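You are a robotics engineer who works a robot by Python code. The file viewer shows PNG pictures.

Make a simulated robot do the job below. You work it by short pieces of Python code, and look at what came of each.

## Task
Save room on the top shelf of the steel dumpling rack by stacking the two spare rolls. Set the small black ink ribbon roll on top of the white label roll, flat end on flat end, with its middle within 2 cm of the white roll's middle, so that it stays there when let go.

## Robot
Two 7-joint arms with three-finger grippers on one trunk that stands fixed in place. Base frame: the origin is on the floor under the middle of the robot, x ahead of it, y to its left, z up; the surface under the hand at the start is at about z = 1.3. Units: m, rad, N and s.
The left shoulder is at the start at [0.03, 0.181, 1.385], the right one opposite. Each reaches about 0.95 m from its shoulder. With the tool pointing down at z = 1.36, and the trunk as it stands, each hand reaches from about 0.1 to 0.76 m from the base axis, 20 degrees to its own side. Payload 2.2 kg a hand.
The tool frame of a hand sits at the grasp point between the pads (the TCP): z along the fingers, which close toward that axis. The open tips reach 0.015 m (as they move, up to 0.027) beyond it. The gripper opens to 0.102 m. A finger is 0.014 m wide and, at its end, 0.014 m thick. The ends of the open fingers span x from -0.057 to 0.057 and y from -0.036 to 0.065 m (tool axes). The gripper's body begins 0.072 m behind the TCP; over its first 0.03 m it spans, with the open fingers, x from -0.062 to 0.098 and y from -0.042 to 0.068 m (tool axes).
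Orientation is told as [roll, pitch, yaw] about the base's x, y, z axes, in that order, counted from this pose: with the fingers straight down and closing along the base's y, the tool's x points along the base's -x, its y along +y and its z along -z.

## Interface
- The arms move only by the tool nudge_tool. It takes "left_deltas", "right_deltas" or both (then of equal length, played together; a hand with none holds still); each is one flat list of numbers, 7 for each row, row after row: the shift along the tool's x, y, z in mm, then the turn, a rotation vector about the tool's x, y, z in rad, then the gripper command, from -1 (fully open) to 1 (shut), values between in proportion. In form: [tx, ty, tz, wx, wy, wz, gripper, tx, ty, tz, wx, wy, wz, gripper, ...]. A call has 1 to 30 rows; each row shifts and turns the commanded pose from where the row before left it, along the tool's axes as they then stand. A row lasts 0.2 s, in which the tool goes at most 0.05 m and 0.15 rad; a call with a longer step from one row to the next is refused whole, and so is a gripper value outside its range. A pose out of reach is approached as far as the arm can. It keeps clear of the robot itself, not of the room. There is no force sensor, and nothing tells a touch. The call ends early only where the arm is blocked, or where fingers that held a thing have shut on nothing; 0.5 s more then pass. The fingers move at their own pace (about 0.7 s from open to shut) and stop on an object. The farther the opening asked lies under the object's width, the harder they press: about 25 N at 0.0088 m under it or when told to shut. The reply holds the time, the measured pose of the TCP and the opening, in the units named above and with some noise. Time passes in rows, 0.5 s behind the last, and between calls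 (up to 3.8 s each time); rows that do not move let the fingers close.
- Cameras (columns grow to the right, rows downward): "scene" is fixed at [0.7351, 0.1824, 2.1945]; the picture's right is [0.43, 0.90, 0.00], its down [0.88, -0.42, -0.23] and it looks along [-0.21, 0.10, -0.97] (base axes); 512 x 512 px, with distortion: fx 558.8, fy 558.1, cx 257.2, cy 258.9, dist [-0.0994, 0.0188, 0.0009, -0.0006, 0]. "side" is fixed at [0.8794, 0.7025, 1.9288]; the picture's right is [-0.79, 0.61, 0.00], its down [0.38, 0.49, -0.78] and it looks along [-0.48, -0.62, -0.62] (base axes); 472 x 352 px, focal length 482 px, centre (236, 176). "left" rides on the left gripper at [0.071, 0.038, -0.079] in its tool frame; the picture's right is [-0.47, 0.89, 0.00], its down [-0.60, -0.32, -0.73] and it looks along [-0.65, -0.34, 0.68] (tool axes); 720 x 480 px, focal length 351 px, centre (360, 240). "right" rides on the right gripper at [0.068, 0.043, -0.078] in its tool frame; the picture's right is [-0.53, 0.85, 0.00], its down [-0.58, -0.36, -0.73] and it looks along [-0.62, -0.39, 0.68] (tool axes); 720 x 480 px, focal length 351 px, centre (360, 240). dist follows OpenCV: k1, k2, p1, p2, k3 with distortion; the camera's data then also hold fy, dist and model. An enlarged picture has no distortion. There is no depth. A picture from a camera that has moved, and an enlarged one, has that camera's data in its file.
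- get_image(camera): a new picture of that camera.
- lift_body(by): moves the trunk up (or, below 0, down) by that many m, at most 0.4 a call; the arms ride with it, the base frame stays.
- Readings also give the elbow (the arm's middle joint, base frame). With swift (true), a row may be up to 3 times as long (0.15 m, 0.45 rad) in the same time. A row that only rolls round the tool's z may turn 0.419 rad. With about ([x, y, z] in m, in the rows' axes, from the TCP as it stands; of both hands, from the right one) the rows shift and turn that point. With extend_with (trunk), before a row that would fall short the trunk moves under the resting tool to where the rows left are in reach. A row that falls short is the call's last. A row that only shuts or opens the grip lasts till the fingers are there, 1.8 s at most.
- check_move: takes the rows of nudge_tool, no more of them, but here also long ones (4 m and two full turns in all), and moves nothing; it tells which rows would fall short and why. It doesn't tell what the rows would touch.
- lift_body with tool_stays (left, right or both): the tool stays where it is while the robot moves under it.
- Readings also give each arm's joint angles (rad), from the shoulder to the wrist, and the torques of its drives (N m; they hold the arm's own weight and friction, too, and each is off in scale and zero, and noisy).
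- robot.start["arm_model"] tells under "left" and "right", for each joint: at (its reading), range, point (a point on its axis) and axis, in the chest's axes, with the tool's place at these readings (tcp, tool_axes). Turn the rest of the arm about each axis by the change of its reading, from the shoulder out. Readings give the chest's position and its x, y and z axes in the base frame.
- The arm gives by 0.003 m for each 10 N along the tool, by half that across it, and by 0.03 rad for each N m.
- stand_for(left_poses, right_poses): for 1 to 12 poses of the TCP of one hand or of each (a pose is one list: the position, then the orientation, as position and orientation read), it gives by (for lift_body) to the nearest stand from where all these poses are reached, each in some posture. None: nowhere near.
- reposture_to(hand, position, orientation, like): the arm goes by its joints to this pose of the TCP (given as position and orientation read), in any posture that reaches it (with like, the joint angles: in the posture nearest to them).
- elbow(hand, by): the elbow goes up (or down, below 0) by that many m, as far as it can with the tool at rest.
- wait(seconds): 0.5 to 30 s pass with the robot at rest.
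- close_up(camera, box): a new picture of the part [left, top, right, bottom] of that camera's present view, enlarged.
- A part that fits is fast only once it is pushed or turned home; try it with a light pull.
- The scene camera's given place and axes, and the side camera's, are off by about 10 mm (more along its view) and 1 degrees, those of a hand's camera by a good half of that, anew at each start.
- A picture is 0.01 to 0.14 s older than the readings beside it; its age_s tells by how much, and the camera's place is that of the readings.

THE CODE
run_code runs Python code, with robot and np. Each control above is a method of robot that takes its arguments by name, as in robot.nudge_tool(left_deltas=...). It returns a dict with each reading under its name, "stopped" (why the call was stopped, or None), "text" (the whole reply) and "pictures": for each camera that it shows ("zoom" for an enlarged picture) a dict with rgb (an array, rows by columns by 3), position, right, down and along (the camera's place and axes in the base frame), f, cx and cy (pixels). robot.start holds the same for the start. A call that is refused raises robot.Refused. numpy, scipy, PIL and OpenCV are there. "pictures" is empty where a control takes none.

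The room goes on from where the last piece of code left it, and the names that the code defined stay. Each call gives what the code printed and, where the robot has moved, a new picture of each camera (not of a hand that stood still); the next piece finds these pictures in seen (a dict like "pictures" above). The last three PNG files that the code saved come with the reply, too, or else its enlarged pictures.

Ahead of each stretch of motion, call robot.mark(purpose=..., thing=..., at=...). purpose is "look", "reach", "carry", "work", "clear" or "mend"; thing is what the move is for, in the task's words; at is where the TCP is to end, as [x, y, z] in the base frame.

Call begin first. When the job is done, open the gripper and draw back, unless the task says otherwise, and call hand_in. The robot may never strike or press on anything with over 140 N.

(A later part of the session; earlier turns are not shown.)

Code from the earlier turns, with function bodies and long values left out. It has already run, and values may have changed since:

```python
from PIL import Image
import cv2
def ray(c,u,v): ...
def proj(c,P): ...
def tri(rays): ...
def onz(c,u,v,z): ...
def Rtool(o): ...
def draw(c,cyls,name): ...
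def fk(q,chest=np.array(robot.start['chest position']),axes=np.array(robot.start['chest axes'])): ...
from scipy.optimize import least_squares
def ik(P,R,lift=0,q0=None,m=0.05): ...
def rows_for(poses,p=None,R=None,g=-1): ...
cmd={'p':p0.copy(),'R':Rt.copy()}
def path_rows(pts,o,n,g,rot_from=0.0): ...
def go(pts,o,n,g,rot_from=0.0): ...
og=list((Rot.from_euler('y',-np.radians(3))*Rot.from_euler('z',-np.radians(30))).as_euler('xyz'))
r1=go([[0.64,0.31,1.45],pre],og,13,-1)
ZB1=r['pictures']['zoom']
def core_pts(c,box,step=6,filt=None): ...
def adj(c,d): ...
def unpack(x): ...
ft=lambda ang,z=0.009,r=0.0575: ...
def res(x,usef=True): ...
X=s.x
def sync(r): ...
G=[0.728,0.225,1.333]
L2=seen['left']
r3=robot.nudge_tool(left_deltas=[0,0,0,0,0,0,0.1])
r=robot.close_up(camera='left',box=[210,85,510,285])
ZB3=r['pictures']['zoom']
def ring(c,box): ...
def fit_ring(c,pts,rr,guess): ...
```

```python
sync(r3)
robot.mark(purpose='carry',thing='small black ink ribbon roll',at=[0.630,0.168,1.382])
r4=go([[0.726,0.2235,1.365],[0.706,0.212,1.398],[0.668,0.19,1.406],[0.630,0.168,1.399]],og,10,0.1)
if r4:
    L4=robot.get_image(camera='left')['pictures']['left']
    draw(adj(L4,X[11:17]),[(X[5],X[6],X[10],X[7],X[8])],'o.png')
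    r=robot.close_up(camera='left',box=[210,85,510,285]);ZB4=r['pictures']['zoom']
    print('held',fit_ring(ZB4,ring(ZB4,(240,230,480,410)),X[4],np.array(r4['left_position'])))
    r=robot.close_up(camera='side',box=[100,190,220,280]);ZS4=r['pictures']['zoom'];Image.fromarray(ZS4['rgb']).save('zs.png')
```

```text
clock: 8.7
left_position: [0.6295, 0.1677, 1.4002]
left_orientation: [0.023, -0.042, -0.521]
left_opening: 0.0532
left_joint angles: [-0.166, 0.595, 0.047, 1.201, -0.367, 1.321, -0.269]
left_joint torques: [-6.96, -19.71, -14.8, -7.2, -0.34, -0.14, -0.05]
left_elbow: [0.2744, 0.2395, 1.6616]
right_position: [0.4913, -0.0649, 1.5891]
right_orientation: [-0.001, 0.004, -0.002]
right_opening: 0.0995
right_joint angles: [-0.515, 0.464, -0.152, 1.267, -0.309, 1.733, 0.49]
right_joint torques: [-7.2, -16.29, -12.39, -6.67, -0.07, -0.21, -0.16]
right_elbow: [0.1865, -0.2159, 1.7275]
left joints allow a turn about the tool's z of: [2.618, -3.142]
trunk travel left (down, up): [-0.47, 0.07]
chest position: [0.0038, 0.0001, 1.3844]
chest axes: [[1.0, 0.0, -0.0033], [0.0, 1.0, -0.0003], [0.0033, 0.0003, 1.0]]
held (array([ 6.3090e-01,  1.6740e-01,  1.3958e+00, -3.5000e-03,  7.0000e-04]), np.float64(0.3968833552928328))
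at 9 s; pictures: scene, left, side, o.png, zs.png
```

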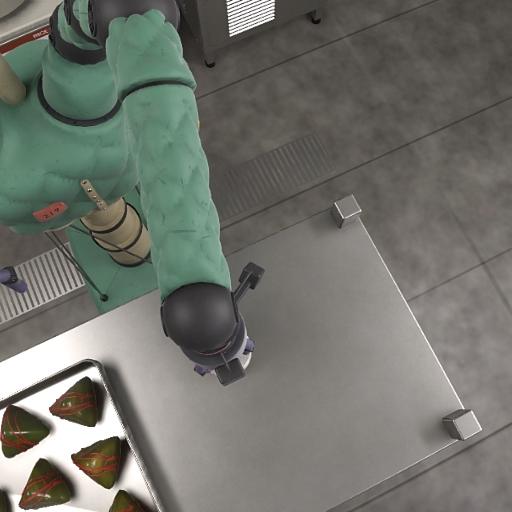

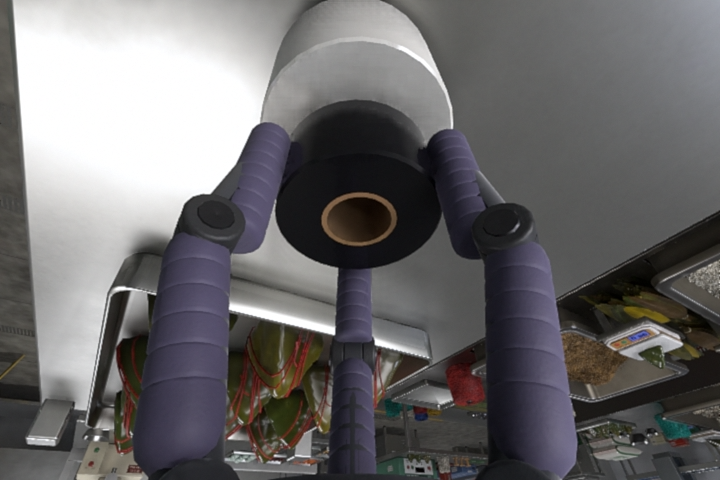

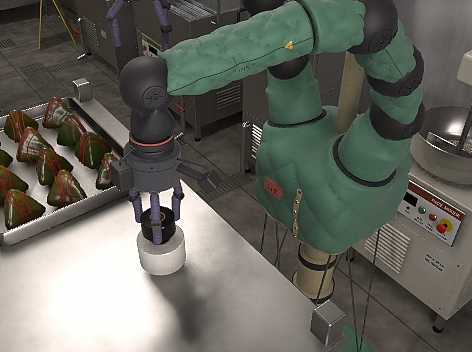

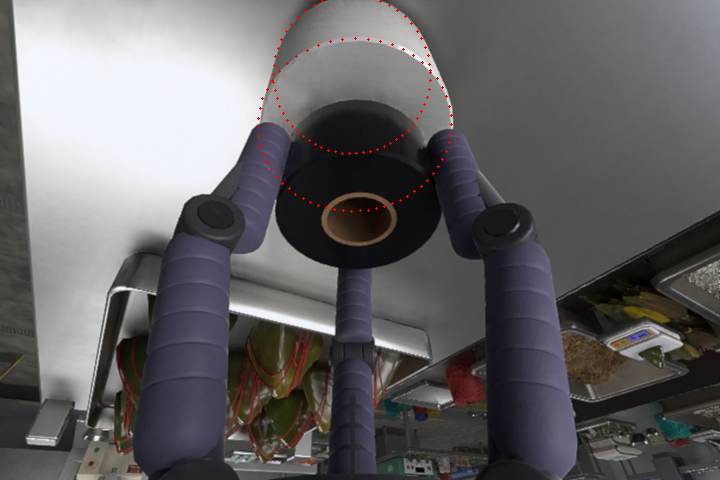

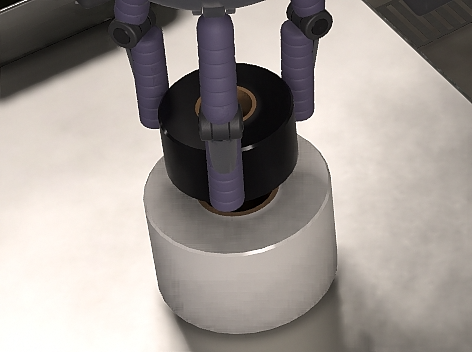

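```python
sync(r4)
r5=go([[0.6293,0.168,1.3822]],og,4,0.1)
r=robot.close_up(camera='left',box=[210,45,510,245]);ZB5=r['pictures']['zoom'];Image.fromarray(ZB5['rgb']).save('zb.png')
r=robot.close_up(camera='left',box=[210,85,510,285]);ZB5=r['pictures']['zoom']
print('held',fit_ring(ZB5,ring(ZB5,(240,230,480,410)),X[4],np.array(r5['left_position'])), ring(ZB5,(240,230,480,410)).mean(0),ring(ZB4,(240,230,480,410)).mean(0),ring(ZB3,(240,230,480,410)).mean(0))
r=robot.close_up(camera='side',box=[100,190,220,280]);ZS5=r['pictures']['zoom'];Image.fromarray(ZS5['rgb']).save('zs.png')
```

```text
clock: 9.7
left_position: [0.6283, 0.1687, 1.3838]
left_orientation: [0.022, -0.042, -0.521]
left_opening: 0.0532
left_joint angles: [-0.155, 0.592, 0.065, 1.223, -0.368, 1.283, -0.265]
left_joint torques: [-5.35, -18.06, -12.87, -6.09, -0.51, -0.04, -0.04]
left_elbow: [0.2744, 0.2431, 1.6606]
right_position: [0.4912, -0.0649, 1.5892]
right_orientation: [-0.001, 0.004, -0.002]
right_opening: 0.0995
right_joint angles: [-0.515, 0.464, -0.152, 1.267, -0.309, 1.731, 0.49]
right_joint torques: [-7.32, -16.11, -12.61, -6.93, 0.0, -0.15, -0.18]
right_elbow: [0.1825, -0.2146, 1.7298]
left joints allow a turn about the tool's z of: [2.618, -3.142]
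trunk travel left (down, up): [-0.47, 0.07]
chest position: [0.0038, 0.0001, 1.3845]
chest axes: [[1.0, 0.0, -0.0033], [0.0, 1.0, -0.0003], [0.0033, 0.0003, 1.0]]
held (array([ 0.6299,  0.1681,  1.3793, -0.0026,  0.0053]), np.float64(0.4063339209035779)) [357.5476626  321.98181238] [357.5658446  321.93162543] [357.79457487 321.83093329]
at 10 s; pictures: scene, left, side, zb.png, zs.png
```

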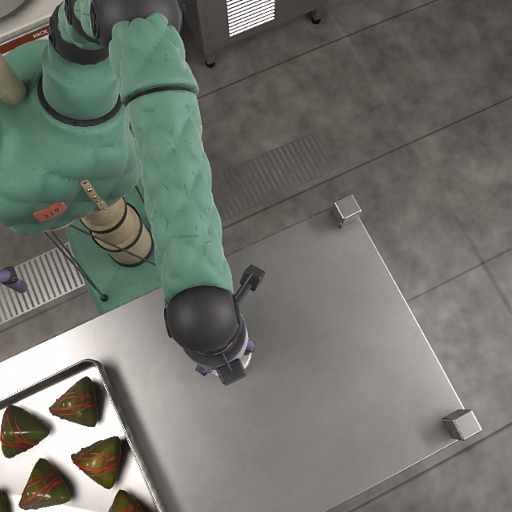

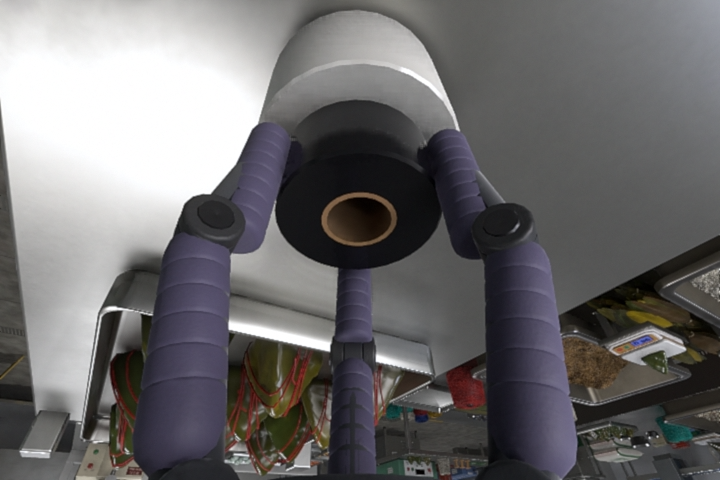

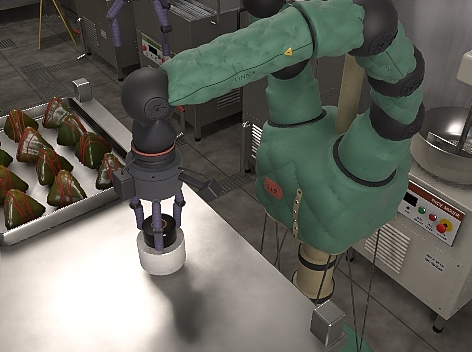

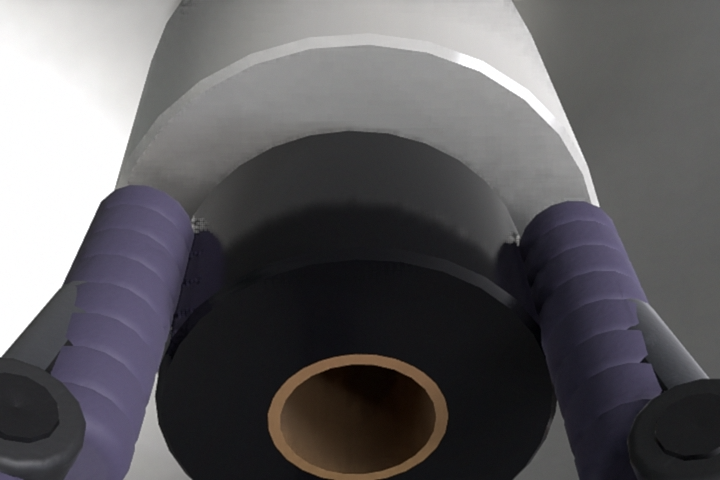

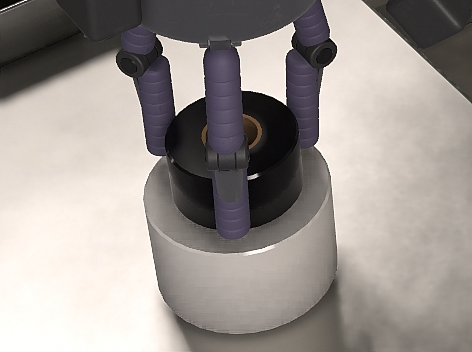

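```python
sync(r5)
end=[0.60,0.215,1.49]
robot.mark(purpose='clear',thing='small black ink ribbon roll',at=end)
rows,p,R,tr=path_rows([[0.626,0.170,1.43],end],og,7,-1)
rows=[0,0,0,0,0,0,-1]+rows
print(robot.check_move(left_deltas=rows)['text'])
r6=robot.nudge_tool(left_deltas=rows);print(r6['text'])
r=robot.close_up(camera='side',box=[100,190,220,280]);ZS6=r['pictures']['zoom'];Image.fromarray(ZS6['rgb']).save('zs.png')
L6=robot.get_image(camera='left')['pictures']['left']
draw(adj(L6,X[11:17]),[(X[5],X[6],X[10],X[7],X[8]),(X[5],X[6],X[7],X[7]+0.0295,X[3])],'o.png')
draw(adj(ZS6,X[23:29]),[(X[5],X[6],X[10],X[7],X[8]),(X[5],X[6],X[7],X[7]+0.0295,X[3])],'o2.png')
```

```text
every row is in reach
clock: 13.7
left_position: [0.6011, 0.2134, 1.4868]
left_orientation: [0.03, -0.047, -0.522]
left_opening: 0.0996
left_joint angles: [-0.152, 0.508, -0.019, 1.155, -0.358, 1.497, -0.353]
left_joint torques: [-6.1, -17.35, -14.07, -7.55, -0.44, 0.08, -0.07]
left_elbow: [0.239, 0.2552, 1.69]
right_position: [0.4914, -0.0646, 1.5891]
right_orientation: [-0.001, 0.004, -0.002]
right_opening: 0.0995
right_joint angles: [-0.515, 0.464, -0.152, 1.265, -0.309, 1.731, 0.49]
right_joint torques: [-6.95, -16.41, -12.62, -7.11, -0.01, -0.1, -0.19]
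right_elbow: [0.1821, -0.2114, 1.7287]
left joints allow a turn about the tool's z of: [2.618, -3.316]
trunk travel left (down, up): [-0.47, 0.07]
chest position: [0.0037, 0.0003, 1.3844]
chest axes: [[1.0, 0.0, -0.0033], [0.0, 1.0, -0.0005], [0.0033, 0.0005, 1.0]]
at 14 s; pictures: scene, left, side, zs.png, o.png, o2.png
```

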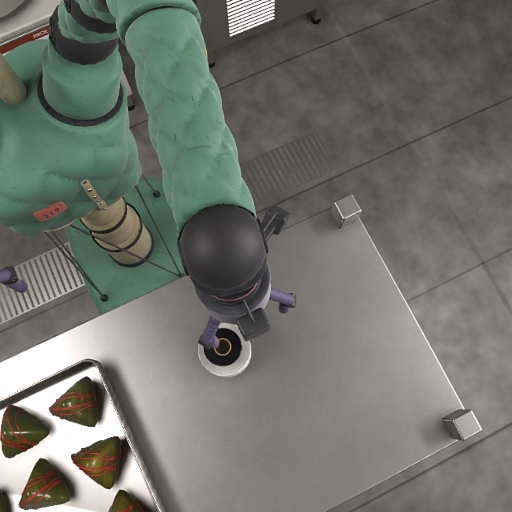

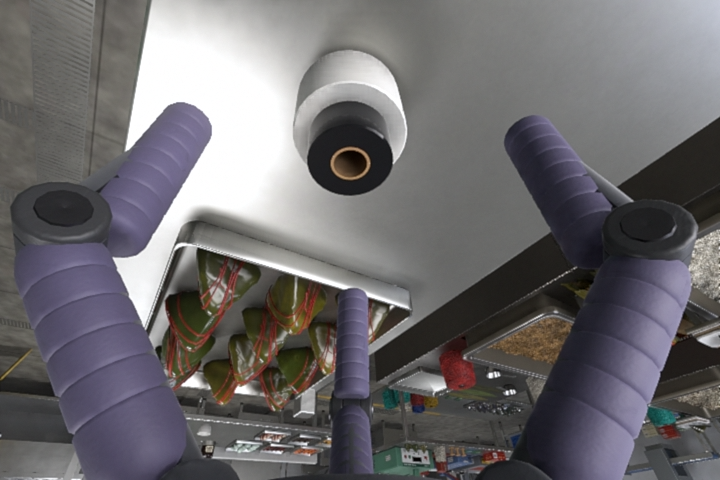

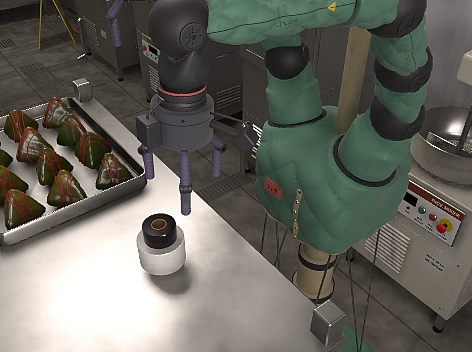

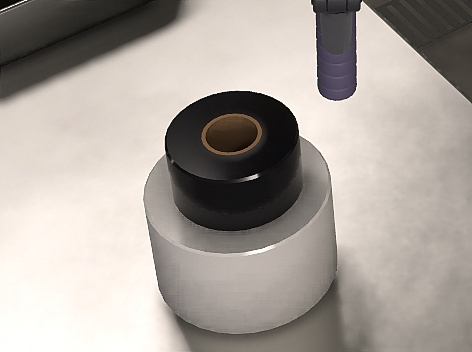

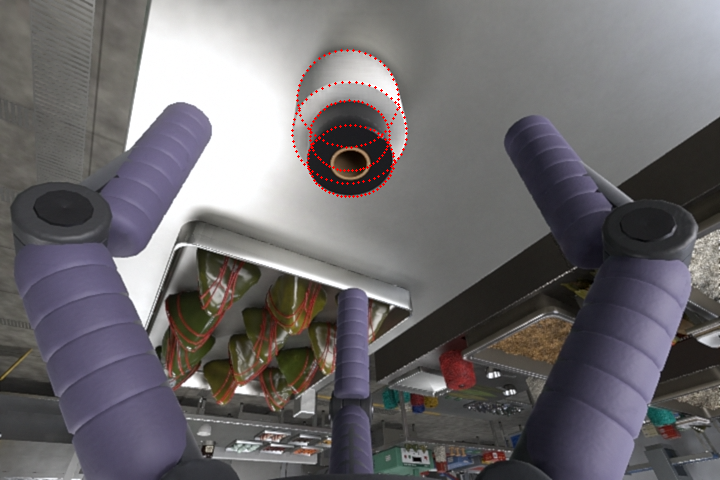

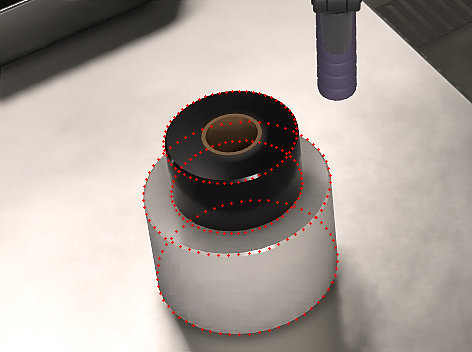

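Request:
hand_in()

```text
Handed in.
```

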